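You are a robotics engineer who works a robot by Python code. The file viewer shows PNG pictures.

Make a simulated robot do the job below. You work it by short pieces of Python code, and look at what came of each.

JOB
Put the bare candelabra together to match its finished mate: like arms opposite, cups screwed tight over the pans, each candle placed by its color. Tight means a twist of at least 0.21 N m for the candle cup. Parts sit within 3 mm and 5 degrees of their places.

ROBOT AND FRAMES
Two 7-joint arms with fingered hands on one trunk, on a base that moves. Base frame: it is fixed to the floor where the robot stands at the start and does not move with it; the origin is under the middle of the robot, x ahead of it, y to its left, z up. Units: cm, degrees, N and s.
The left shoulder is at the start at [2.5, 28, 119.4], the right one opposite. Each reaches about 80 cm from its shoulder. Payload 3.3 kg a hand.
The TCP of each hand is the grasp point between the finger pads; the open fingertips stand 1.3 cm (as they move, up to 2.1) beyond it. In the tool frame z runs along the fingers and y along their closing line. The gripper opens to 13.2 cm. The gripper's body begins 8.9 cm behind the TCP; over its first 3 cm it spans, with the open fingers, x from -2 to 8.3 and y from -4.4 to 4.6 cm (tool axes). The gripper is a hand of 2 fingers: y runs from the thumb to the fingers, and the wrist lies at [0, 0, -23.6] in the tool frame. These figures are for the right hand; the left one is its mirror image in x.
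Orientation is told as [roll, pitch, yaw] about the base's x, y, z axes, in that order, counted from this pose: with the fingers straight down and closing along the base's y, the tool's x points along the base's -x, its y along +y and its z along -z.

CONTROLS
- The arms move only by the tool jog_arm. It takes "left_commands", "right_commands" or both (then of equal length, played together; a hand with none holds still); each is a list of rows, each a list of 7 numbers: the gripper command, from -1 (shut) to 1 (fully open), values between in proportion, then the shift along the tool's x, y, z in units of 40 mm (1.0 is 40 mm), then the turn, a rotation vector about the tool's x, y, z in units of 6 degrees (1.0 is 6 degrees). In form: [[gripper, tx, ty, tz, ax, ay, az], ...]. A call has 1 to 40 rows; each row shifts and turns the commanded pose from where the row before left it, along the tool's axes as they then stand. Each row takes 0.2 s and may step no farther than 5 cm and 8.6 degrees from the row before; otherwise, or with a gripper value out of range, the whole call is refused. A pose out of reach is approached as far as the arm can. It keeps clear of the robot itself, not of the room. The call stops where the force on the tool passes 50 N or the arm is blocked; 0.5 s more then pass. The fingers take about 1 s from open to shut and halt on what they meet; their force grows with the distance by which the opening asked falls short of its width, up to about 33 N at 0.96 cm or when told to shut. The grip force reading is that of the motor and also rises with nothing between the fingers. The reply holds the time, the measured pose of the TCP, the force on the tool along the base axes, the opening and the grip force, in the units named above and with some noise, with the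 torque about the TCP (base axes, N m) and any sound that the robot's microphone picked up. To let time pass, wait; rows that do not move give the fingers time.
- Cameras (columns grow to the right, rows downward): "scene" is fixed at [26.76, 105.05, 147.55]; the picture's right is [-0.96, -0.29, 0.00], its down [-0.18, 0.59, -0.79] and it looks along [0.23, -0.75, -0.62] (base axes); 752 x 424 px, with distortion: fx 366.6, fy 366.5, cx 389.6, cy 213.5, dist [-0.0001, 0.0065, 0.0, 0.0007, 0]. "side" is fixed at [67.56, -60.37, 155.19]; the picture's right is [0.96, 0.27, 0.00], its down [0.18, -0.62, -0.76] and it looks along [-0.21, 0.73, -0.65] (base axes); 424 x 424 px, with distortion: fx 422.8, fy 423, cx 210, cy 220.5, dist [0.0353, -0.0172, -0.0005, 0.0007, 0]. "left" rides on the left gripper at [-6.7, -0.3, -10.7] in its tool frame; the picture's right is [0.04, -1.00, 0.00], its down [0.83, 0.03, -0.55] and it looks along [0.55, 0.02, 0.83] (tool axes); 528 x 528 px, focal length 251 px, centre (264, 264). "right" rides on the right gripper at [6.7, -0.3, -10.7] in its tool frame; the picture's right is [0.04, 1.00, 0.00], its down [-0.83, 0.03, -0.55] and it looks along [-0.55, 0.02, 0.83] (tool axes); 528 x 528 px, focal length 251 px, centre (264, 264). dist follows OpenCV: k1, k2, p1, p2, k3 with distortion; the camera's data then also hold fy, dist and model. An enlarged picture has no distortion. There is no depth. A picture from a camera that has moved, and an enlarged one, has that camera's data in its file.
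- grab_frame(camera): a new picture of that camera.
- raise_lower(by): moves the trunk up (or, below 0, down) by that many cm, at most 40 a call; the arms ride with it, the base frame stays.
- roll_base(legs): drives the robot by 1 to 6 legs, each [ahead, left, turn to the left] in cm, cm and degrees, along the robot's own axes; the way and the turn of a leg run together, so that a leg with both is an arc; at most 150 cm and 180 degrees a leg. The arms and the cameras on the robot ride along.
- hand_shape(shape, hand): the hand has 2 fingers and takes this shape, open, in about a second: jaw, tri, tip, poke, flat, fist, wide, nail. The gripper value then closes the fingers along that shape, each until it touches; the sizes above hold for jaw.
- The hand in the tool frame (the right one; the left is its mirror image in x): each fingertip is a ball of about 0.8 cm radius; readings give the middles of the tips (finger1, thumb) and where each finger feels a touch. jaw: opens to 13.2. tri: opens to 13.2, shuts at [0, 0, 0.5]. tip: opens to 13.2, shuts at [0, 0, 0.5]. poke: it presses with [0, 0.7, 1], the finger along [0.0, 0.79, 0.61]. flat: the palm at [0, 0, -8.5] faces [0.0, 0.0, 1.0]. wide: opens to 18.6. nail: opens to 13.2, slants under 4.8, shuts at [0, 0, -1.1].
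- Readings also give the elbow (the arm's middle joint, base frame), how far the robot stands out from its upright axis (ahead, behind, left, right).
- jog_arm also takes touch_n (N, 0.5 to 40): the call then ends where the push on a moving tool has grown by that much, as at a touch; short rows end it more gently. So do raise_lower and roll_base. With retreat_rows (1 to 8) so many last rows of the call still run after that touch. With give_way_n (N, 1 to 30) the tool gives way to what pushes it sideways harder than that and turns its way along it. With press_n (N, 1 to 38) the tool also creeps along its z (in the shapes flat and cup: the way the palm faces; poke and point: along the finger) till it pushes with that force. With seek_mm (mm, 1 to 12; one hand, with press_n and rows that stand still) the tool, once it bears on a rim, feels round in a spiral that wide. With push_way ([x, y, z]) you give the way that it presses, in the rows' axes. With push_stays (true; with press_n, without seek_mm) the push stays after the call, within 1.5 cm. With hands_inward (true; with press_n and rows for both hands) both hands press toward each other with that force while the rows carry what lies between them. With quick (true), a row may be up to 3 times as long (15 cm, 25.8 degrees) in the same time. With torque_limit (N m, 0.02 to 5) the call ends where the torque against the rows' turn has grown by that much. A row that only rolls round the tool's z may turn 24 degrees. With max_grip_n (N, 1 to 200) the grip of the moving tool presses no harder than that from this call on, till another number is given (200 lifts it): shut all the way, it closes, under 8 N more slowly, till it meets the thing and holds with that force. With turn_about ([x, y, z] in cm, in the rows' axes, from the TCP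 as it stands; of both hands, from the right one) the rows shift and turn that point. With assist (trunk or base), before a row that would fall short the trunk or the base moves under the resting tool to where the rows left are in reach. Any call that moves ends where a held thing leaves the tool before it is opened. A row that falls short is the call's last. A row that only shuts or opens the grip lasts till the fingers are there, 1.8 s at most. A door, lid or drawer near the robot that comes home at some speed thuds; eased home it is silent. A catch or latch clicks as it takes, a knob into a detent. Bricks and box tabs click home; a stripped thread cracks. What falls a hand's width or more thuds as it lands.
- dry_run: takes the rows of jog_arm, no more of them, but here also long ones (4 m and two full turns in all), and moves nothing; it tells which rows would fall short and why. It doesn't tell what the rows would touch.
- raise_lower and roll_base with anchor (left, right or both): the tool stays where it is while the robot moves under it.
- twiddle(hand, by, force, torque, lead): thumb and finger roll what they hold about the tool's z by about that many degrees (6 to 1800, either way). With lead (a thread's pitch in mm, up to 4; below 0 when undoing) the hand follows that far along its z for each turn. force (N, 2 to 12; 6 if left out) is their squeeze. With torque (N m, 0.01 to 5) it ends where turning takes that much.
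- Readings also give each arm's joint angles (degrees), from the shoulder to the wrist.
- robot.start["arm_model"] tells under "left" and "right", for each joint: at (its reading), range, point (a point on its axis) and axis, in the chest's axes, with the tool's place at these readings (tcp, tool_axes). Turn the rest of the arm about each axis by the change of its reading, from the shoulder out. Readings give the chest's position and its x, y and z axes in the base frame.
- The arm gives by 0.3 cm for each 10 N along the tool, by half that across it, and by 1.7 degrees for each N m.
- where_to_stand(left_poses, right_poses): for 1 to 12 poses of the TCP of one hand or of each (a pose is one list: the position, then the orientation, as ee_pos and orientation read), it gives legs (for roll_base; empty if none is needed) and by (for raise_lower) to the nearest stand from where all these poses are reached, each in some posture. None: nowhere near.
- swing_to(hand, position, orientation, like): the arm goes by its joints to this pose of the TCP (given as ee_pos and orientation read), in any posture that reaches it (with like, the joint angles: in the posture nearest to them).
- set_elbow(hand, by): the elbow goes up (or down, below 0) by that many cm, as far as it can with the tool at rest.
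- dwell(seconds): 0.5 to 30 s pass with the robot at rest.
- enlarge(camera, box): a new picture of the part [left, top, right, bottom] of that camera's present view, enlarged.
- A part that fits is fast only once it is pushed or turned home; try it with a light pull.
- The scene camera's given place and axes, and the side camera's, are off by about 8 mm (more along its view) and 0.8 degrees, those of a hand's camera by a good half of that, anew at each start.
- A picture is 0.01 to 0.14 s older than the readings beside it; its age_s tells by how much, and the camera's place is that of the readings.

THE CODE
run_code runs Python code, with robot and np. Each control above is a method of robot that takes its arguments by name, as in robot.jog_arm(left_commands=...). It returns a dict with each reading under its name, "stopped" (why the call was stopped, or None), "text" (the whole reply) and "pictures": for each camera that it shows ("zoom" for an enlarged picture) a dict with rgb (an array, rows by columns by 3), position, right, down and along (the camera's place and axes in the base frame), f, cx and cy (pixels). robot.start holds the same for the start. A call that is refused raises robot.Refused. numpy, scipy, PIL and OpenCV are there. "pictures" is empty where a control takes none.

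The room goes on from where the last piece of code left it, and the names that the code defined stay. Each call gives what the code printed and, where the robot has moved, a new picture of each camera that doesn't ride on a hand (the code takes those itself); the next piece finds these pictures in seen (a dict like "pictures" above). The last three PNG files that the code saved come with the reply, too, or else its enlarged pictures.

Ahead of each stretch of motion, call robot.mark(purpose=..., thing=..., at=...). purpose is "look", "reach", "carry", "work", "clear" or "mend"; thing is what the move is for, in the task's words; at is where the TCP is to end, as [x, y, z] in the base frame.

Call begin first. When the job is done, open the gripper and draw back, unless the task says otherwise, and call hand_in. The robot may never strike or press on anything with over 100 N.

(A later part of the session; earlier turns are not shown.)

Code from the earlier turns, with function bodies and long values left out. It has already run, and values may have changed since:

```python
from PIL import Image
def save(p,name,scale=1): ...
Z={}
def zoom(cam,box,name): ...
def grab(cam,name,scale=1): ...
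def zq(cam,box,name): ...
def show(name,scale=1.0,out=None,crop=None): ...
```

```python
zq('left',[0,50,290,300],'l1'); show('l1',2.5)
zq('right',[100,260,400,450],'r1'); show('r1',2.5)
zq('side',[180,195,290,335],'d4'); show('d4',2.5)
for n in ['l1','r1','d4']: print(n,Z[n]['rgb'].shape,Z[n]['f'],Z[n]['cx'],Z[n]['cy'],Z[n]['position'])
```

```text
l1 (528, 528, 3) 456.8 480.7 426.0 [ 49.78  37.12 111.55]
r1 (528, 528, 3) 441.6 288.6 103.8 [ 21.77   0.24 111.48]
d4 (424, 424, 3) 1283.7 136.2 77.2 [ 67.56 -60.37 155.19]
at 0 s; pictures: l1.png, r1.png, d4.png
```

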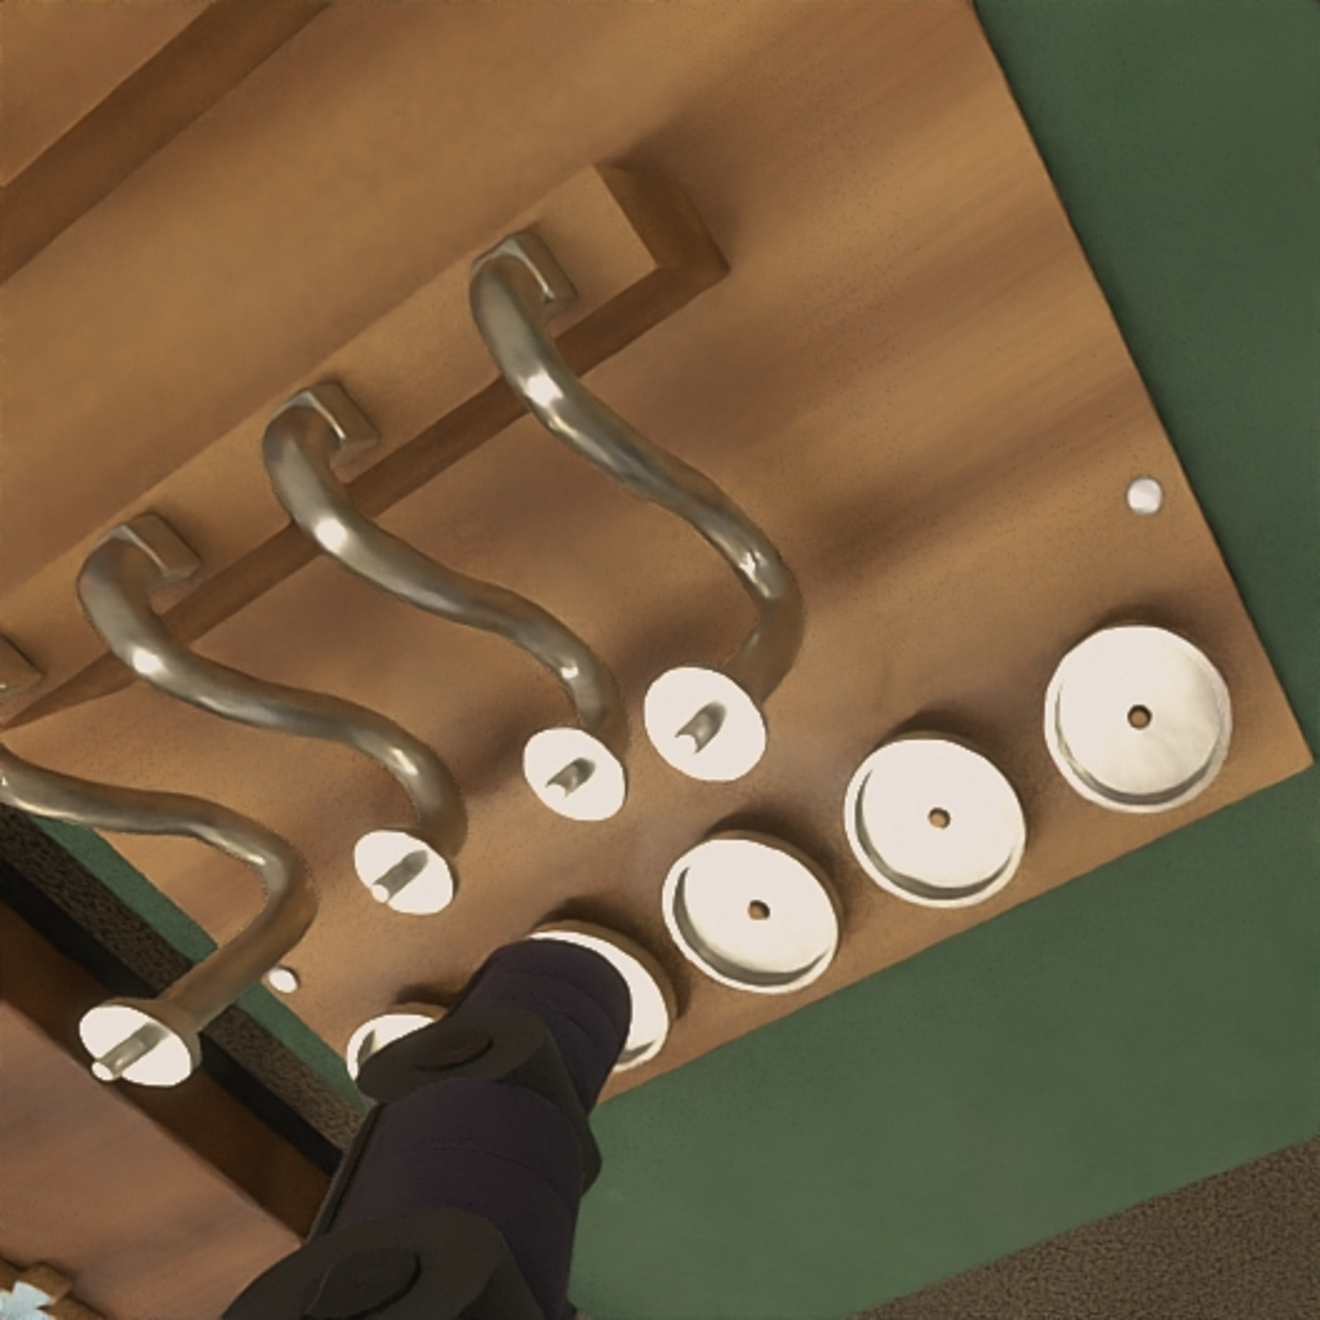

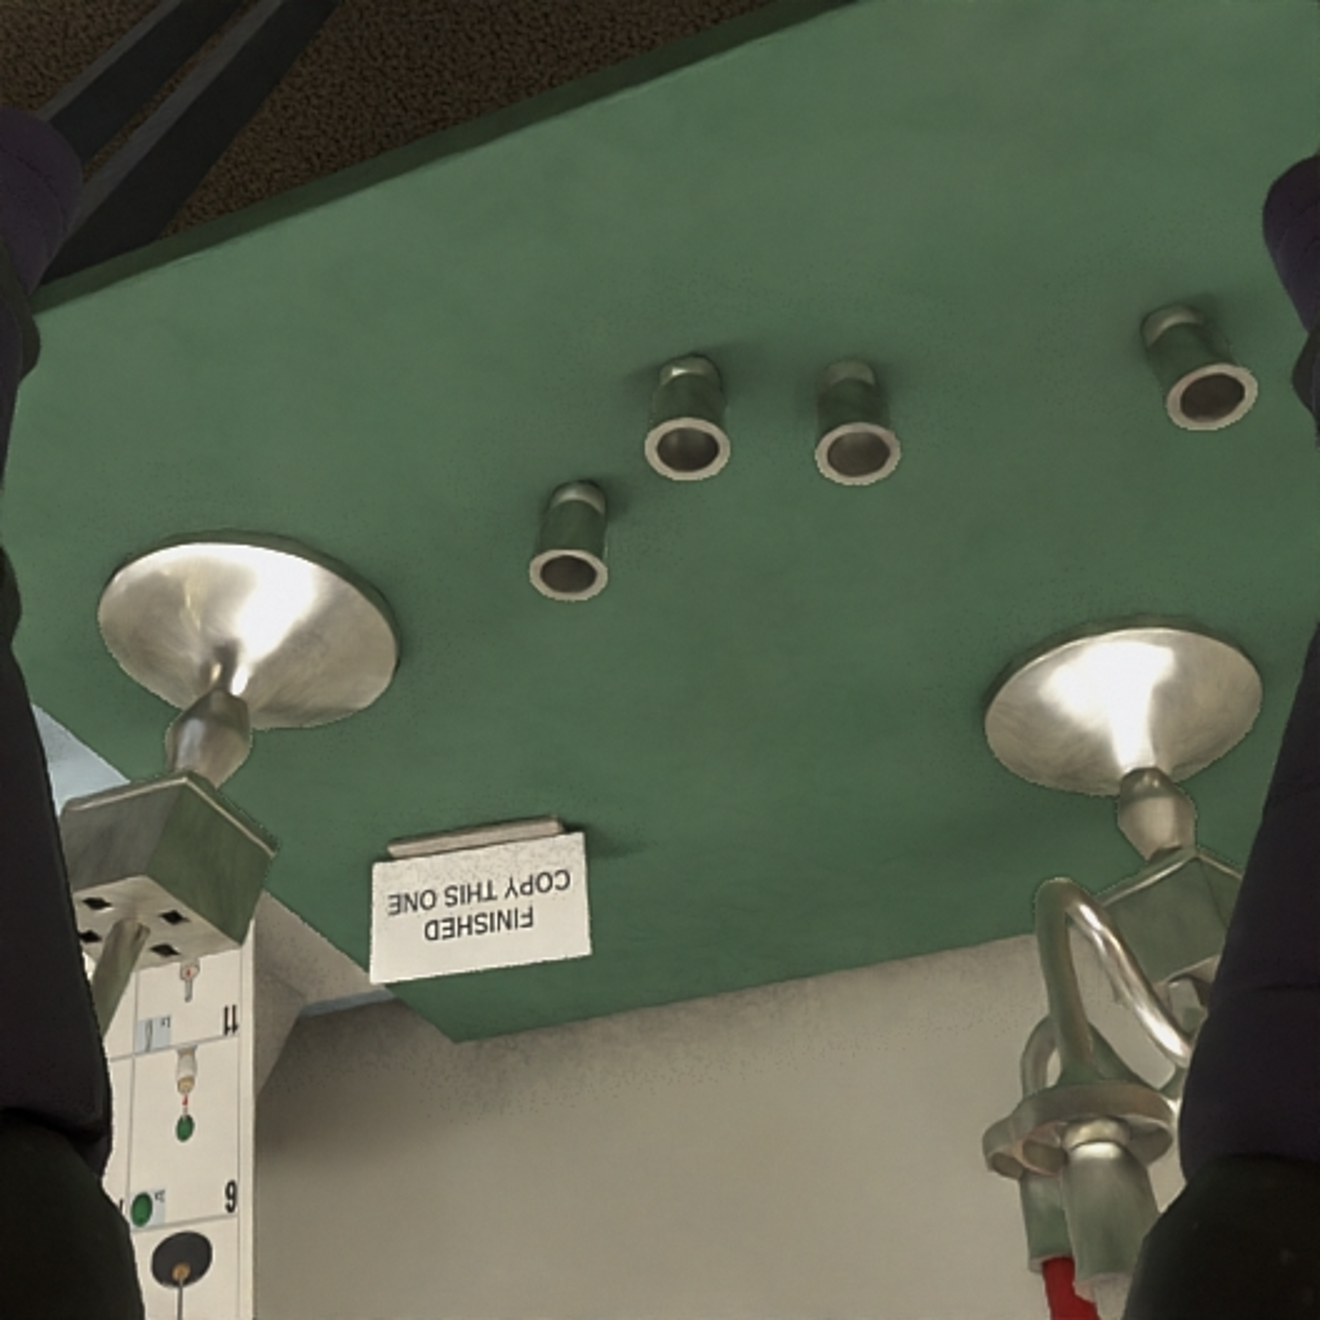

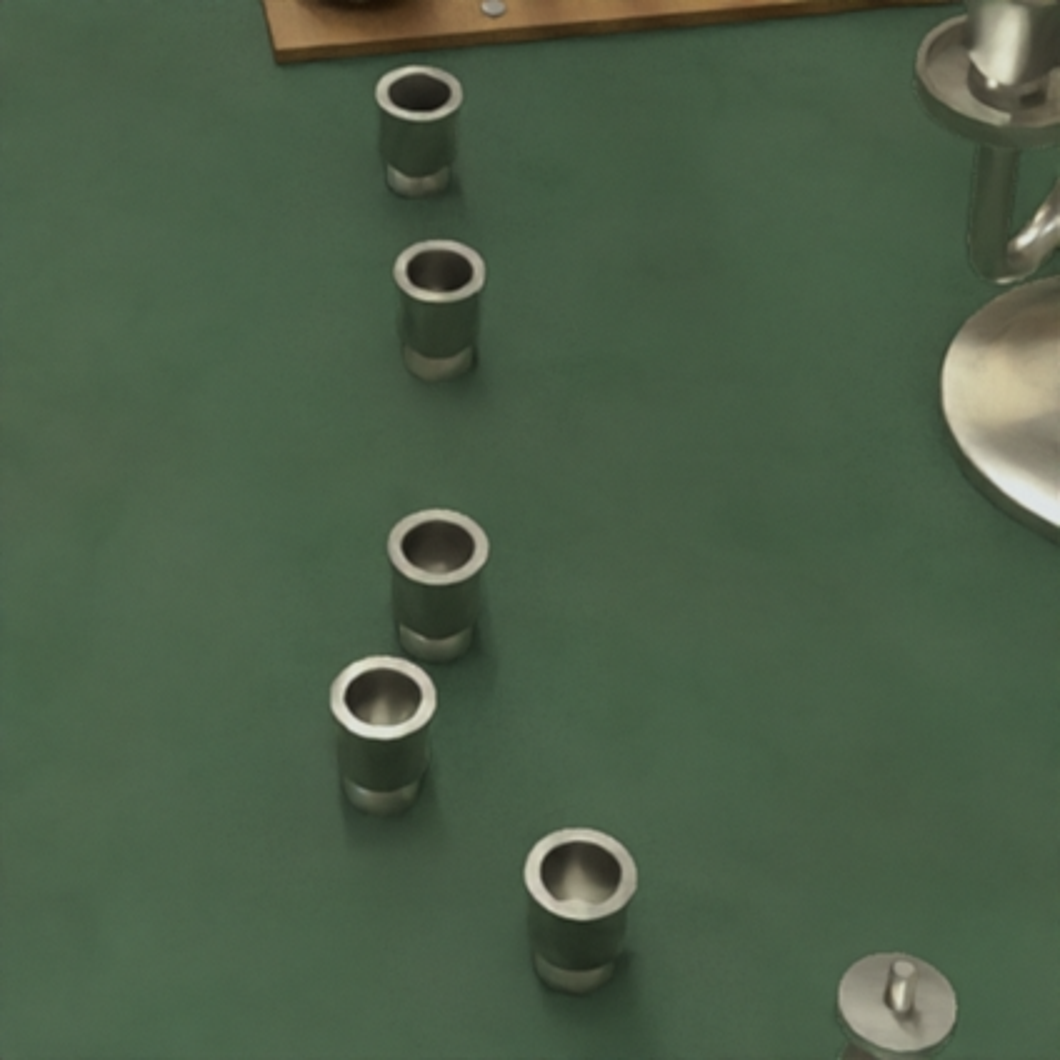

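```python
from scipy.spatial.transform import Rotation as Rot
from scipy.optimize import least_squares
CAMOF={}
def camname(n):
    return CAMOF.get(n) or {'s':'scene','d':'side','l':'left','r':'right'}[n[0]]
DC={c:np.zeros(6) for c in ['scene','side','left','right']}  # offsets in camera axes: t(cm), rot(rad)
def camRT(n,dc=None):
    p=Z[n]; d=(dc or DC)[camname(n)]
    R=np.array([p['right'],p['down'],p['along']]).T
    u,s,vt=np.linalg.svd(R); R=u@vt
    return R@Rot.from_rotvec(d[3:]).as_matrix(), np.array(p['position'])+R@d[:3]
def proj(n,X,dc=None):
    p=Z[n]; R,t=camRT(n,dc); q=(np.asarray(X)-t)@R
    return np.stack([p['f']*q[...,0]/q[...,2]+p['cx'], p['f']*q[...,1]/q[...,2]+p['cy']],-1)
def ray(n,uv,dc=None):
    p=Z[n]; R,t=camRT(n,dc)
    d=R@np.array([(uv[0]-p['cx'])/p['f'],(uv[1]-p['cy'])/p['f'],1]); return t,d/np.linalg.norm(d)
def onz(n,uv,z):
    t,d=ray(n,uv); return t+d*(z-t[2])/d[2]
def tri(obs):
    A=np.zeros((3,3));b=np.zeros(3)
    for n,uv in obs:
        t,d=ray(n,uv); M=np.eye(3)-np.outer(d,d); A+=M;b+=M@t
    return np.linalg.solve(A,b)
OBS=[]
def add(n,sc,**kw):
    for k,v in kw.items(): OBS.append((k,n,np.array(v,float)/sc))
add('s1',2,G1=(949,222),G2=(1011,462),G3=(1079,731),D1=(716.5,158),D2=(752.5,535.5),N1=(95,252),B1=(1084,124),S1=(720,118),S2=(755,497),P1=(950,209),P2=(1012,448),P3=(1082,718))
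add('s2',2,G4=(1157,327),G5=(1246,676),D3=(802.5,82.5),D4=(873.5,225),S3=(806,45),S4=(877,185),P4=(1159,314),P5=(1249.5,664),RK4a=(313,630),RK4b=(429,617))
add('s5',2,N2=(911,771),N3=(1280,721),K1=(745,49),K2=(743,142),K3=(740,246),K4=(736,360),K5=(731,496))
add('s3',2,S0=(613,31),D0=(614.5,63),H0a=(528,303),H0b=(693,294),H0c=(715,365),Ha=(564,337),Hb=(675,330),Hc=(625,356),M1=(253,114),M2=(121,541))
add('s4',2,C5=(616.5,96),C4=(758,181),C2=(713,476),C1=(732,661))
add('s6',2,M0=(687,50),M3=(397,240),M4=(577,175))
add('d2',2.5,G5=(197,233),G4=(231,369),G3=(268,516),G2=(308,674),G1=(351,846),P5=(197,217),P4=(232,353),P3=(268.5,501),P2=(309,659),P1=(352,830),D3=(495.5,224),D1=(578,326),S3=(492,184),S1=(579,286),N4=(585,940),N2=(863,164),B1=(204,1014),RK1a=(997,570),RK1b=(918,574))
add('d3',2.5,K5=(271,111),K4=(326,210),K3=(384,313),K2=(446,423),K1=(512,541),M2=(678,413),M1=(756,658))
add('d1',2,S0=(514,85),D0=(506,133),H0a=(674,637),H0b=(303,690),H0c=(218,354),H0d=(566,309),Ha=(560,477),Hb=(319,509),Hd=(473,605))
add('d4',2.5,C1=(419,93),C2=(440,271),C3=(438.5,547),C4=(383.5,698),C5=(581,874))
add('d_cand',1,M0=(238,22),M3=(306,22),M4=(326,158))
add('l1',2.5,G1=(1139,718),G2=(938,820),G3=(758,912),D1=(705,724),D2=(575,773),D3=(404,872),D4=(136,1046),S4=(102,1072),S3=(380,893),N4=(1144,496),N3=(283,980),B1=(1313,763),RK1a=(594,165),RK1b=(657,268))
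add('l0',1.5,C1=(507.5,214),C2=(647,157.5))
add('r1',2.5,C2=(1212,397),C3=(857.5,454),C4=(687.5,449),C5=(568.5,575),Hb=(96,904),Hc=(175,917),Ha=(165,950),H0c=(157,879),H0d=(241,947))
def bundle(OBS,extra=None,verbose=True):
    names=sorted({k for k,_,_ in OBS if sum(1 for o in OBS if o[0]==k)>1})
    ob=[o for o in OBS if o[0] in names]
    X0=np.array([tri([(n,uv) for k2,n,uv in ob if k2==k]) for k in names])
    cams=['scene','side','left','right']
    sig={'scene':[.6,.6,1.,.01,.01,.01],'side':[.6,.6,1.,.01,.01,.01],'left':[.3,.3,.5,.006,.006,.006],'right':[.3,.3,.5,.006,.006,.006]}
    def res(x):
        dc={c:x[6*i:6*i+6] for i,c in enumerate(cams)}
        X=dict(zip(names,x[24:].reshape(-1,3)))
        r=[(proj(n,X[k],dc)-uv)/0.8 for k,n,uv in ob]
        r+=[dc[c]/sig[c] for c in cams]
        if extra: r.append(np.atleast_1d(extra(X,dc)))
        return np.concatenate(r)
    s=least_squares(res,np.r_[np.concatenate([DC[c] for c in cams]),X0.ravel()],loss='soft_l1',x_scale='jac')
    for i,c in enumerate(cams): DC[c]=s.x[6*i:6*i+6]
    X=dict(zip(names,s.x[24:].reshape(-1,3)))
    if verbose:
        for c in cams: print(c,DC[c][:3].round(2),np.degrees(DC[c][3:]).round(2))
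        for k in names: print(k,X[k].round(2),[ (n,round(float(np.linalg.norm(proj(n,X[k])-uv)),1)) for k2,n,uv in ob if k2==k])
    return X
def extra(X,dc):
    r=[]
    for g in (['G1','G2','G3','G4','G5'],['C1','C2','C3','C4','C5'],['K1','K2','K3','K4','K5'],['D1','D4'],['D2','D3'],['N2','N3','N4'],['H0a','H0b','H0c','H0d','Ha','Hb','Hc']):
        z=np.array([X[k][2] for k in g]); r+=list((z-z.mean())/0.04)
    return np.array(r)
X=bundle(OBS,extra)
```

```text
scene [-0.02 -0.35 -0.73] [-1.25  0.14  0.03]
side [-0.04  0.35 -0.33] [-0.56 -0.23  0.05]
left [0.04 0.19 0.34] [0.07 0.01 0.07]
right [0.1  0.13 0.73] [-0.13  0.29  0.2 ]
B1 [37.56 34.06 76.78] [('s1', 0.2), ('d2', 0.2), ('l1', 0.4)]
C1 [44.79 28.86 80.22] [('s4', 0.3), ('d4', 0.2), ('l0', 0.5)]
C2 [47.98 19.52 80.23] [('s4', 0.8), ('d4', 0.3), ('l0', 0.8), ('r1', 0.3)]
C3 [51.24  6.91 80.23] [('d4', 0.2), ('r1', 0.2)]
C4 [51.19  0.46 80.24] [('s4', 0.3), ('d4', 0.3), ('r1', 0.0)]
C5 [58.39 -4.26 80.23] [('s4', 0.2), ('d4', 0.1), ('r1', 0.0)]
D0 [ 67.73 -20.11  99.36] [('s3', 0.2), ('d1', 0.1)]
D1 [42.59 47.74 87.52] [('s1', 0.3), ('d2', 0.6), ('l1', 0.0)]
D2 [40.29 53.23 83.31] [('s1', 0.2), ('l1', 0.3)]
D3 [37.83 58.66 83.31] [('s2', 0.2), ('d2', 0.3), ('l1', 0.3)]
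D4 [35.26 64.06 87.51] [('s2', 0.1), ('l1', 0.3)]
G1 [39.56 39.28 78.15] [('s1', 0.3), ('d2', 0.4), ('l1', 0.0)]
G2 [36.69 45.64 78.15] [('s1', 0.1), ('d2', 0.3), ('l1', 0.2)]
G3 [33.85 51.96 78.14] [('s1', 0.3), ('d2', 0.5), ('l1', 0.4)]
G4 [30.99 58.32 78.14] [('s2', 0.2), ('d2', 0.4)]
G5 [28.14 64.67 78.13] [('s2', 0.2), ('d2', 0.3)]
H0a [ 71.65 -21.66  89.74] [('s3', 0.1), ('d1', 0.0)]
H0b [ 66.24 -24.11  89.74] [('s3', 0.2), ('d1', 0.1)]
H0c [ 63.83 -18.65  89.73] [('s3', 0.8), ('d1', 0.3), ('r1', 4.2)]
H0d [ 69.21 -16.27  89.74] [('d1', 0.3), ('r1', 0.8)]
Ha [ 69.55 -19.36  89.72] [('s3', 0.3), ('d1', 0.1), ('r1', 0.2)]
Hb [ 65.94 -21.    89.75] [('s3', 0.3), ('d1', 0.1), ('r1', 0.6)]
Hc [ 66.97 -18.39  89.73] [('s3', 0.3), ('r1', 0.4)]
K1 [59.3  53.7  89.78] [('s5', 0.4), ('d3', 0.2)]
K2 [57.05 58.64 89.79] [('s5', 0.4), ('d3', 0.3)]
K3 [54.82 63.59 89.79] [('s5', 0.3), ('d3', 0.3)]
K4 [52.62 68.46 89.81] [('s5', 0.2), ('d3', 0.3)]
K5 [50.36 73.57 89.79] [('s5', 0.1), ('d3', 0.1)]
M0 [ 72.35  23.14 114.05] [('s6', 0.6), ('d_cand', 0.8)]
M1 [ 65.97  14.73 110.61] [('s3', 0.1), ('d3', 0.1)]
M2 [ 63.59  29.7  106.41] [('s3', 0.7), ('d3', 0.7)]
M3 [ 78.56  32.   110.51] [('s6', 0.4), ('d_cand', 0.5)]
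M4 [ 81.04  16.9  106.29] [('s6', 0.2), ('d_cand', 0.2)]
N2 [44.15 75.14 76.94] [('s5', 0.3), ('d2', 0.4)]
N3 [31.45 69.42 76.96] [('s5', 0.2), ('l1', 0.2)]
N4 [45.23 38.8  76.95] [('d2', 0.2), ('l1', 0.2)]
P1 [39.56 39.31 78.59] [('s1', 0.1), ('d2', 0.1)]
P2 [36.7  45.64 78.6 ] [('s1', 0.1), ('d2', 0.1)]
P3 [33.83 51.98 78.59] [('s1', 0.1), ('d2', 0.1)]
P4 [30.99 58.36 78.61] [('s2', 0.0), ('d2', 0.0)]
P5 [28.12 64.7  78.59] [('s2', 0.0), ('d2', 0.0)]
RK1a [52.39 49.46 81.5 ] [('d2', 0.6), ('l1', 0.3)]
RK1b [50.62 48.66 81.58] [('d2', 1.2), ('l1', 0.6)]
S0 [ 67.72 -20.06 100.46] [('s3', 0.6), ('d1', 0.2)]
S1 [42.56 47.7  88.59] [('s1', 0.0), ('d2', 0.0)]
S3 [37.77 58.66 84.43] [('s2', 0.4), ('d2', 0.7), ('l1', 0.3)]
S4 [35.24 64.05 88.6 ] [('s2', 0.0), ('l1', 0.0)]
at 0 s; pictures: none, as the robot has not moved
```

```python
TH=np.radians(24.2); U=np.array([np.cos(TH),np.sin(TH),0]); V=np.array([-np.sin(TH),np.cos(TH),0]); W=np.array([0,0,1.])
def uv(p): p=np.asarray(p); return np.array([p@U,p@V,p[2]]).round(2)
def xy(u,v,z): return u*U+v*V+z*W
for nm,px,z in [('footL',(640,122),3),('footL',(790,100),3),('footR',(275,285),3),('footR',(175,365),3),('basefront0',(400,163),2),('basefront25',(400,163),25),('baseL25',(520,120),25),('baseR25',(265,115),25),('edge',(790,178),76.1),('edge',(165,413),76.1),('step2',(400,104),45),('step3',(400,60),60),('farR',(303,661),76.1)]:
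    p=onz('r0',np.array(px)/1.5,z); print(nm,p.round(1),uv(p))
Z['s0']=robot.start['pictures']['scene']; Z['d0']=robot.start['pictures']['side']
for nm,px,z in [('corner',(533,381),76.1),('corner',(426,131),76.1),('corner',(205,423),76.1)]:
    p=onz('s0',px,z); print(nm,p.round(1),uv(p))
for k in X: print(k,uv(X[k]),end='; ')
zq('scene',[440,130,700,424],'s7'); show('s7',2)
zq('side',[0,200,224,424],'d5'); show('d5',2)
zq('right',[0,0,528,300],'r2'); show('r2',2)
```

```text
footL [15.1 57.6  3. ] [37.42 46.34  3.  ]
footL [ 9.7 90.2  3. ] [45.84 78.27  3.  ]
footR [ 56.8 -32.3   3. ] [ 38.55 -52.77   3.  ]
footR [ 84.3 -68.3   3. ] [ 48.91 -96.83   3.  ]
basefront0 [25.6  2.2  2. ] [24.21 -8.51  2.  ]
basefront25 [24.9  1.8 25. ] [23.42 -8.57 25.  ]
baseL25 [17.2 23.6 25. ] [25.38 14.48 25.  ]
baseR25 [ 18.4 -23.2  25. ] [  7.27 -28.76  25.  ]
edge [23.1 32.4 76.1] [34.34 20.14 76.1 ]
edge [ 48.6 -24.7  76.1] [ 34.24 -42.45  76.1 ]
step2 [17.3  1.1 45. ] [16.25 -6.07 45.  ]
step3 [14.9  0.8 60. ] [13.9  -5.39 60.  ]
farR [112.  -15.   76.1] [ 95.96 -59.62  76.1 ]
corner [ 9.3 63.2 76.1] [34.38 53.8  76.1 ]
corner [ 52.8 -37.5  76.1] [ 32.83 -55.81  76.1 ]
corner [66.9 88.5 76.1] [97.28 53.28 76.1 ]
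B1 [48.22 15.67 76.78]; C1 [52.68  7.96 80.22]; C2 [51.76 -1.86 80.23]; C3 [ 49.57 -14.7   80.23]; C4 [ 46.88 -20.56  80.24]; C5 [ 51.52 -27.82  80.23]; D0 [ 53.54 -46.11  99.36]; D1 [58.42 26.08 87.52]; D2 [58.57 32.04 83.31]; D3 [58.55 38.   83.31]; D4 [58.42 43.98 87.51]; G1 [52.18 19.61 78.15]; G2 [52.18 26.58 78.15]; G3 [52.18 33.52 78.14]; G4 [52.18 40.49 78.14]; G5 [52.18 47.45 78.13]; H0a [ 56.47 -49.12  89.74]; H0b [ 50.54 -49.14  89.74]; H0c [ 50.58 -43.18  89.73]; H0d [ 56.46 -43.22  89.74]; Ha [ 55.5  -46.17  89.72]; Hb [ 51.53 -46.18  89.75]; Hc [ 53.54 -44.23  89.73]; K1 [76.1  24.67 89.78]; K2 [76.08 30.1  89.79]; K3 [76.07 35.53 89.79]; K4 [76.06 40.88 89.81]; K5 [76.09 46.47 89.79]; M0 [ 75.48  -8.55 114.05]; M1 [ 66.21 -13.61 110.61]; M2 [ 70.18   1.02 106.41]; M3 [ 84.78  -3.02 110.51]; M4 [ 80.84 -17.81 106.29]; N2 [71.07 50.44 76.94]; N3 [57.14 50.43 76.96]; N4 [57.16 16.85 76.95]; P1 [52.2  19.64 78.59]; P2 [52.18 26.58 78.6 ]; P3 [52.16 33.55 78.59]; P4 [52.19 40.52 78.61]; P5 [52.17 47.48 78.59]; RK1a [68.06 23.64 81.5 ]; RK1b [66.12 23.64 81.58]; S0 [ 53.55 -46.06 100.46]; S1 [58.37 26.06 88.59]; S3 [58.5  38.03 84.43]; S4 [58.4  43.98 88.6 ];
at 0 s; pictures: s7.png, d5.png, r2.png
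```

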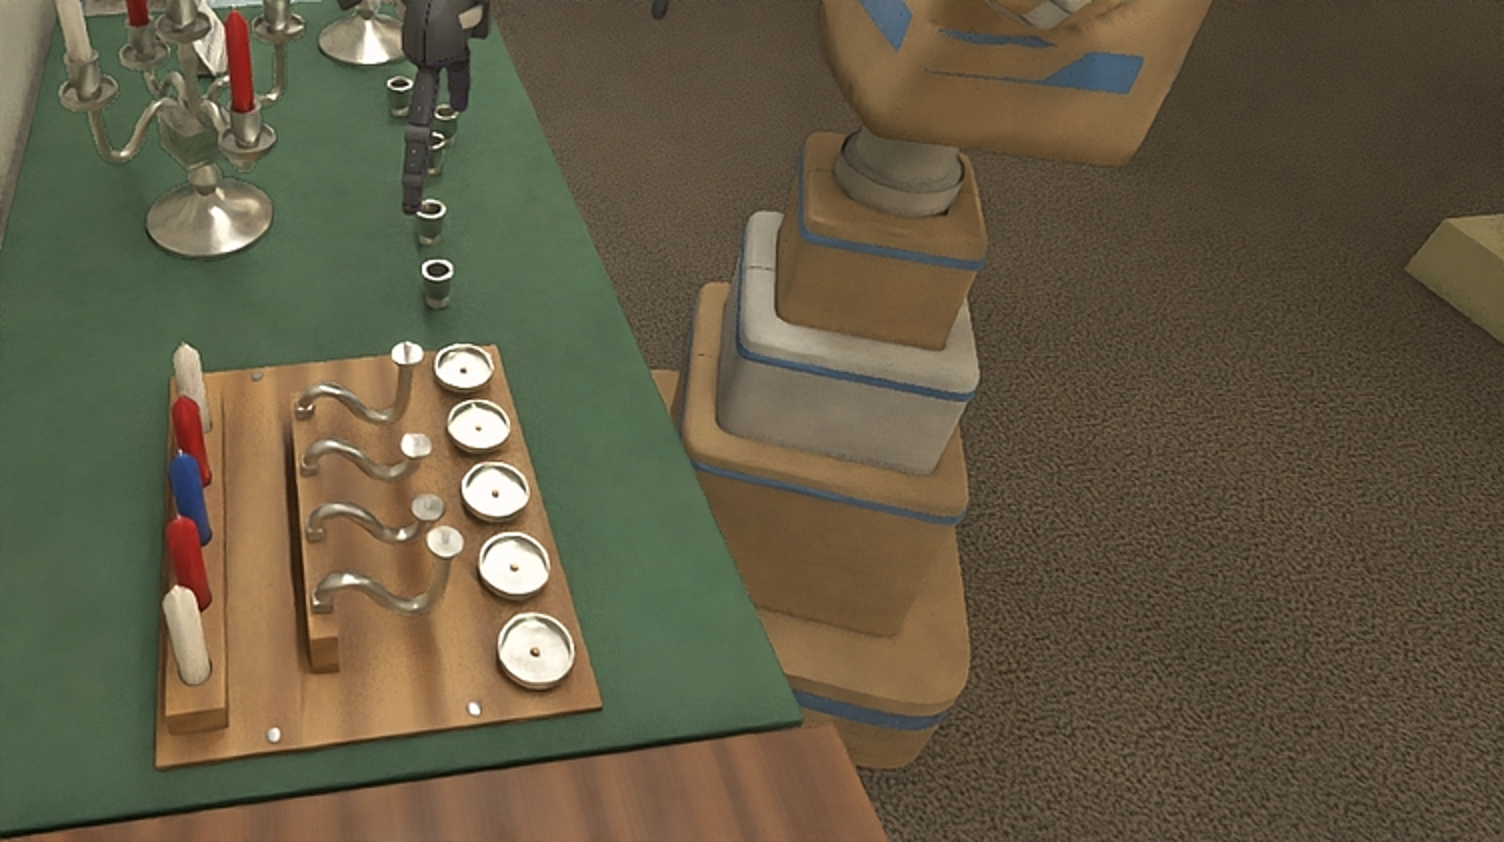

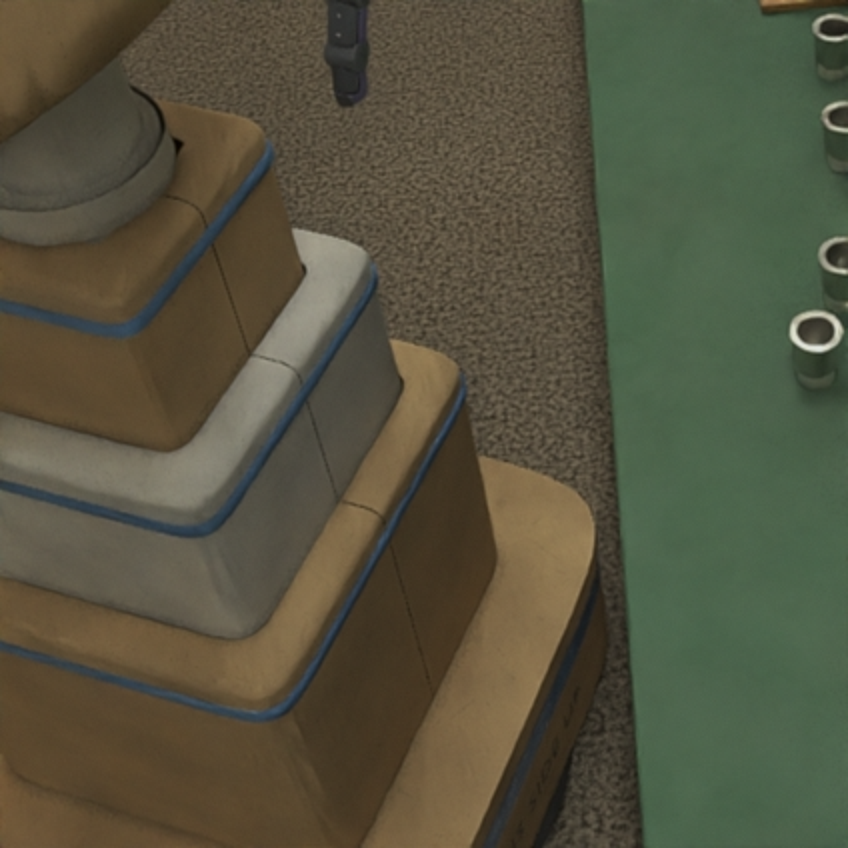

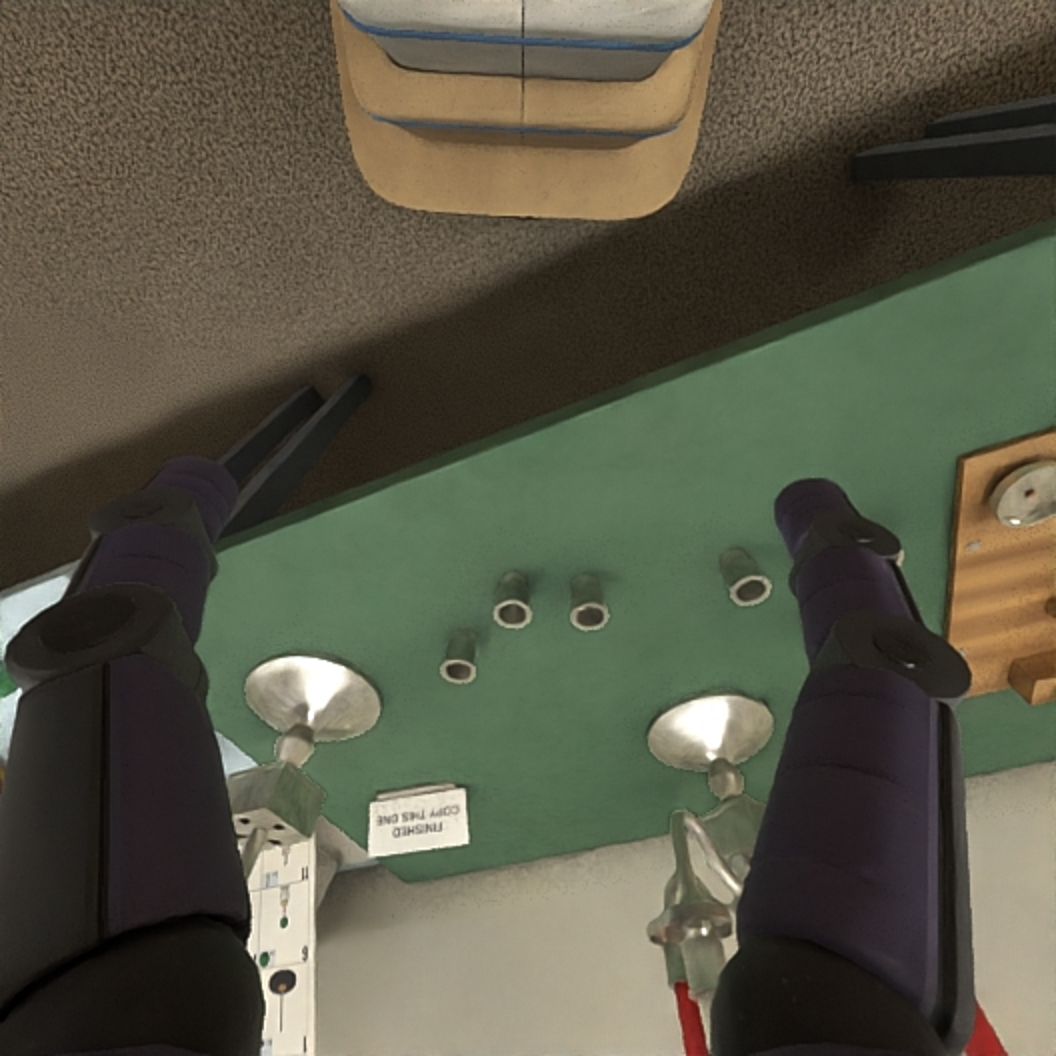

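```python
def onv(n,px,v):
    t,d=ray(n,px); return t+d*(v-t@V)/(d@V)
print('A1 from scene'); 
for px in [(292,365),(310,325),(345,305),(385,299),(430,310),(480,345),(530,395),(570,420),(615,428),(660,415),(695,380),(707,300),(712,230)]:
    print(px,uv(onv('s1',np.array(px)/2,26.06)))
print('A1 from side')
for px in [(933,478),(925,445),(900,424),(870,420),(835,435),(790,475),(750,535),(700,578),(655,590),(610,575),(588,530),(582,400)]:
    print(px,uv(onv('d2',np.array(px)/2.5,26.06)))
print('collar')
for n,sc,px in [('s1',2,(260,428)),('s1',2,(323,423)),('s2',2,(327,521)),('s2',2,(402,515)),('d2',2.5,(913,527)),('d2',2.5,(964,522)),('s1',2,(279,667)),('s1',2,(346,662)),('s2',2,(303,222)),('s2',2,(373,217))]:
    print(n,uv(onz(n,np.array(px)/sc,81.53)))
print('sockets')
for px in [(287,487),(341,482),(352,531),(298,537),(527,455),(580,451),(594,498),(540,504),(437,583),(493,577),(506,627),(450,635),(375,364),(386,410)]:
    print(uv(onz('d1',np.array(px)/2,89.74)))
AM=robot.start['arm_model']
def fk(hand,q,full=False):
    m=AM[hand]; R=np.eye(3); t=np.zeros(3); pts=[]
    for i in range(7):
        a=np.array(m['axis'][i]); a/=np.linalg.norm(a); p=np.array(m['point'][i])
        pts.append(R@p+t)
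        Ri=Rot.from_rotvec(a*np.radians(q[i]-m['at'][i])).as_matrix()
        t=t+R@(p-Ri@p); R=R@Ri
    P=R@np.array(m['tcp'])+t; T=R@np.array(m['tool_axes']).T
    return (P,T,np.array(pts)) if full else (P,T)
R0=np.diag([-1.,1,-1])
def ori2R(o): return Rot.from_euler('xyz',o,degrees=True).as_matrix()@R0
def R2ori(R): return Rot.from_matrix(R@R0.T).as_euler('xyz',degrees=True)
S=robot.start
P,T=fk('left',S['left_joint angles']); C=np.array(S['chest axes']).T
print(C@P+S['chest position'],R2ori(C@T))
print(robot.where_to_stand(left_poses=[list(xy(76,46.5,86))+[0,0,180],list(xy(76,24.7,86))+[0,0,180]])['text'])
print(robot.where_to_stand(left_poses=[list(xy(53.5,-57,94))+[0,0,180],list(xy(64.3,-46,98))+[0,0,180],list(xy(53.5,-46,112))+[0,0,180]])['text'])
```

```text
A1 from scene
(292, 365) [66.98 26.06 82.76]
(310, 325) [66.56 26.06 83.88]
(345, 305) [65.84 26.06 84.35]
(385, 299) [65.05 26.06 84.41]
(430, 310) [64.16 26.06 83.97]
(480, 345) [63.19 26.06 82.8 ]
(530, 395) [62.21 26.06 81.15]
(570, 420) [61.4  26.06 80.27]
(615, 428) [60.47 26.06 79.88]
(660, 415) [59.54 26.06 80.14]
(695, 380) [58.81 26.06 81.1 ]
(707, 300) [58.59 26.06 83.46]
(712, 230) [58.5  26.06 85.48]
A1 from side
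(933, 478) [67.04 26.06 82.61]
(925, 445) [66.78 26.06 83.55]
(900, 424) [66.14 26.06 84.18]
(870, 420) [65.41 26.06 84.36]
(835, 435) [64.59 26.06 84.03]
(790, 475) [63.57 26.06 83.02]
(750, 535) [62.69 26.06 81.43]
(700, 578) [61.53 26.06 80.33]
(655, 590) [60.45 26.06 80.09]
(610, 575) [59.34 26.06 80.63]
(588, 530) [58.77 26.06 81.95]
(582, 400) [58.53 26.06 85.55]
collar
s1 [67.72 26.55 81.53]
s1 [66.45 26.58 81.53]
s2 [67.7  44.48 81.53]
s2 [66.43 44.54 81.53]
d2 [66.54 25.67 81.53]
d2 [67.79 25.7  81.53]
s1 [67.73 32.55 81.53]
s1 [66.46 32.6  81.53]
s2 [67.69 38.51 81.53]
s2 [66.43 38.57 81.53]
sockets
[ 51.12 -45.72  89.74]
[ 52.   -45.76  89.74]
[ 51.96 -46.63  89.74]
[ 51.09 -46.6   89.74]
[ 55.08 -45.73  89.74]
[ 55.95 -45.78  89.74]
[ 55.93 -46.62  89.74]
[ 55.05 -46.6   89.74]
[ 53.06 -47.7   89.74]
[ 53.96 -47.72  89.74]
[ 53.93 -48.58  89.74]
[ 53.03 -48.58  89.74]
[ 53.08 -43.75  89.74]
[ 53.04 -44.6   89.74]
[ 42.85465164  37.23698782 101.14251701] [ 0.08120099 -0.17753849 -0.02111494]
legs: [[15.0, 15.0, 0.0]]
by: -10.0
legs: [[22.5, -22.5, 0.0], [0.0, 0.0, -30.0]]
by: 0.0
at 0 s; pictures: scene, side
```

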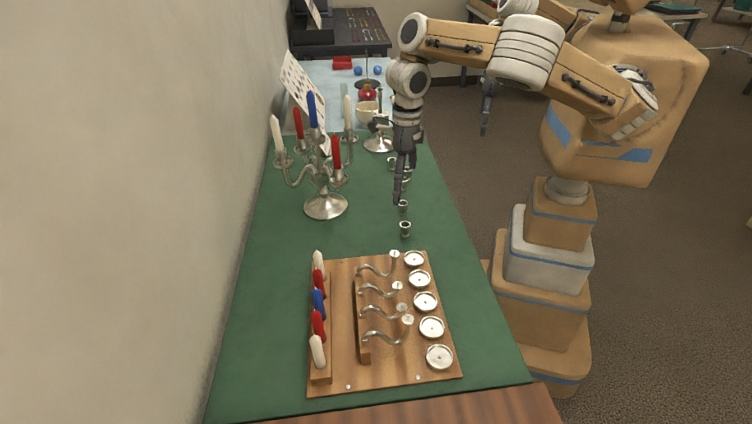

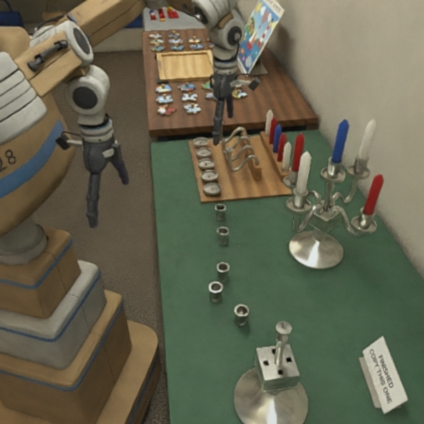

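```python
for nm,a,b in [('col3 front-left top',None,None)]: pass
def Rz(d): return Rot.from_euler('z',d,degrees=True).as_matrix()
def Rdown(yawT):  # yaw in table frame
    return Rz(yawT+24.2)@R0
def chest_of(u,v,h,z=119.26):
    R=Rz(h+24.2); return xy(u,v,0)+R@np.array([1.2,0.1,z]), R@C
def ik(hand,P,T,q0,w=0.002):
    rng=np.array(AM[hand]['range']); q0=np.clip(q0,rng[:,0]+1,rng[:,1]-1)
    def f(q):
        p,t=fk(hand,q)
        return np.r_[p-P,Rot.from_matrix(t@T.T).as_rotvec()*20,w*(q-q0),0.02*np.maximum(0,12-(q-rng[:,0])),0.02*np.maximum(0,12-(rng[:,1]-q))]
    s=least_squares(f,q0,bounds=(rng[:,0],rng[:,1]))
    return s.x,np.linalg.norm(s.fun[:6])
def test(stand,P,T,q0,hand='left'):
    c,Rc=chest_of(*stand); return ik(hand,Rc.T@(P-c),Rc.T@T,np.array(q0,float))
q0=np.array(S['left_joint angles']); q0[6]=0
np.set_printoptions(suppress=True,linewidth=170,precision=2)
for h in (-30,-45,-60):
  print('h',h)
  for v,poses in ((8,[('A1',65.3,26,84),('A4',65.3,44,84),('P1',52,19.6,78),('P5',52,47.5,78),('K1',76,24.7,86),('K5',76,46.5,86)]),(-28,[('F',42.9,-46,99),('B',64.1,-46,99),('R',53.5,-56.8,95),('L',53.5,-35.6,95),('C',53.5,-46,114),('C1',52.7,8,79)])):
    for nm,a,b,c in poses:
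        q,e=test((13,v,h),xy(a,b,c),Rdown(180),q0)
        print('  ',v,nm,q.round(0),round(e,2))
```

```text
h -30
   8 A1 [ 106.   57. -125.  101.  -67.    4.   72.] 0.0
   8 A4 [ 121.   84. -135.   93.  -74.    2.   38.] 0.0
   8 P1 [  94.   45. -125.  124.  -61.  -16.  104.] 0.0
   8 P5 [ 109.  111. -129.  116.  -72.  -15.   34.] 0.0
   8 K1 [ 100.   41. -121.   58.  -71.   19.   49.] 0.0
   8 K5 [ 104.   60. -135.   46.  -69.   28.   18.] 0.0
   -28 F [ 121.  -12. -105.   82.  -73.   31.  125.] 0.0
   -28 B [ 113.  -17. -147.   36.  -59.   61.   92.] 1.05
   -28 R [ 115.  -23. -139.   50.  -40.   49.  121.] 3.7
   -28 L [ 115.   13. -110.   98.  -72.   21.  114.] 0.0
   -28 C [ 142.  -21. -146.   54.  -47.   80.  112.] 0.05
   -28 C1 [ 109.  104. -130.  121.  -72.  -15.   45.] 0.0
h -45
   8 A1 [ 124.   88. -135.  117.  -78.   -5.   72.] 0.01
   8 A4 [ 82. 114. -98. 102. -73.   0.  33.] 0.0
   8 P1 [  96.   65. -135.  138.  -58.  -28.  109.] 0.01
   8 P5 [  87.  136. -120.  118.  -59.  -12.   23.] 0.0
   8 K1 [ 117.   72. -133.   84.  -72.    9.   56.] 0.0
   8 K5 [ 67.  94. -78.  58. -80.   8.  10.] 0.02
   -28 F [ 121.    6. -104.  104.  -72.   26.  144.] 0.0
   -28 B [ 119.   12. -127.   66.  -73.   37.   96.] 0.0
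   -28 R [ 110.  -15. -129.   42.  -72.   44.  103.] 0.02
   -28 L [ 119.   33. -113.  121.  -72.   16.  130.] 0.0
   -28 C [ 145.    3. -130.   76.  -73.   60.  108.] 0.0
   -28 C1 [  97.  135. -118.  124.  -71.  -16.   32.] 0.0
h -60
   8 A1 [ 82. 118. -99. 125. -73.  -6.  66.] 0.0
   8 A4 [  76.  138. -106.  102.  -61.    6.   24.] 0.01
   8 P1 [ 38.  94. -89. 144. -50. -36.  96.] 0.66
   8 P5 [  63.  141. -142.  113.  -18.    0.   19.] 0.02
   8 K1 [ 67. 105. -81.  97. -75.   4.  53.] 0.01
   8 K5 [  78.  118. -100.   63.  -72.   16.    7.] 0.0
   -28 F [ 124.   23. -104.  125.  -72.   24.  162.] 0.01
   -28 B [ 130.   39. -131.   96.  -73.   27.  111.] 0.0
   -28 R [ 115.   17. -118.   82.  -73.   25.  123.] 0.0
   -28 L [ 134.   51. -127.  141.  -69.   14.  144.] 0.02
   -28 C [ 155.   24. -131.  101.  -73.   53.  124.] 0.0
   -28 C1 [  58.  138. -138.  120.  -16.   -5.   26.] 0.01
at 0 s; pictures: none, as the robot has not moved
```

```python
def ony(n,px,y):
    t,d=ray(n,px); return t+d*(y-t[1])/d[1]
for px in [(383,538),(302,392),(212,238),(430,688)]: print(ony('d5',np.array(px)/2,0))
for px,z in [((280,716),None),((205,533),None),((130,332),None)]:
    pass
print(onz('d5',np.array((280,716))/2,ony('d5',np.array((383,538))/2,0)[2]),onz('d5',np.array((205,533))/2,ony('d5',np.array((302,392))/2,0)[2]),onz('d5',np.array((130,332))/2,ony('d5',np.array((212,238))/2,0)[2]))
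r=robot.grab_frame(camera='left'); print(r.keys()); print(r['text'])
for i in range(4):
    r=robot.grab_frame(camera='left'); print(r['pictures']['left']['position'],r['pictures']['left']['along'].round(4).tolist())
zq('side',[130,20,290,160],'d6'); show('d6',2.5)
zq('scene',[370,90,450,220],'s8'); show('s8',2)
```

```text
[16.04  0.   44.52]
[12.79  0.   61.72]
[ 9.53  0.   76.92]
[16.28  0.   21.38]
[ 15.69 -15.45  44.52] [ 12.4  -12.37  61.72] [ 8.93 -8.61 76.92]
dict_keys(['stopped', 'text', 'taken', 'pictures'])
taken
[ 49.78  37.12 111.55] [-0.5537, 0.0217, -0.8325]
[ 49.78  37.12 111.55] [-0.5537, 0.0217, -0.8325]
[ 49.78  37.12 111.55] [-0.5537, 0.0217, -0.8325]
[ 49.78  37.12 111.55] [-0.5537, 0.0217, -0.8325]
at 0 s; pictures: d6.png, s8.png
```

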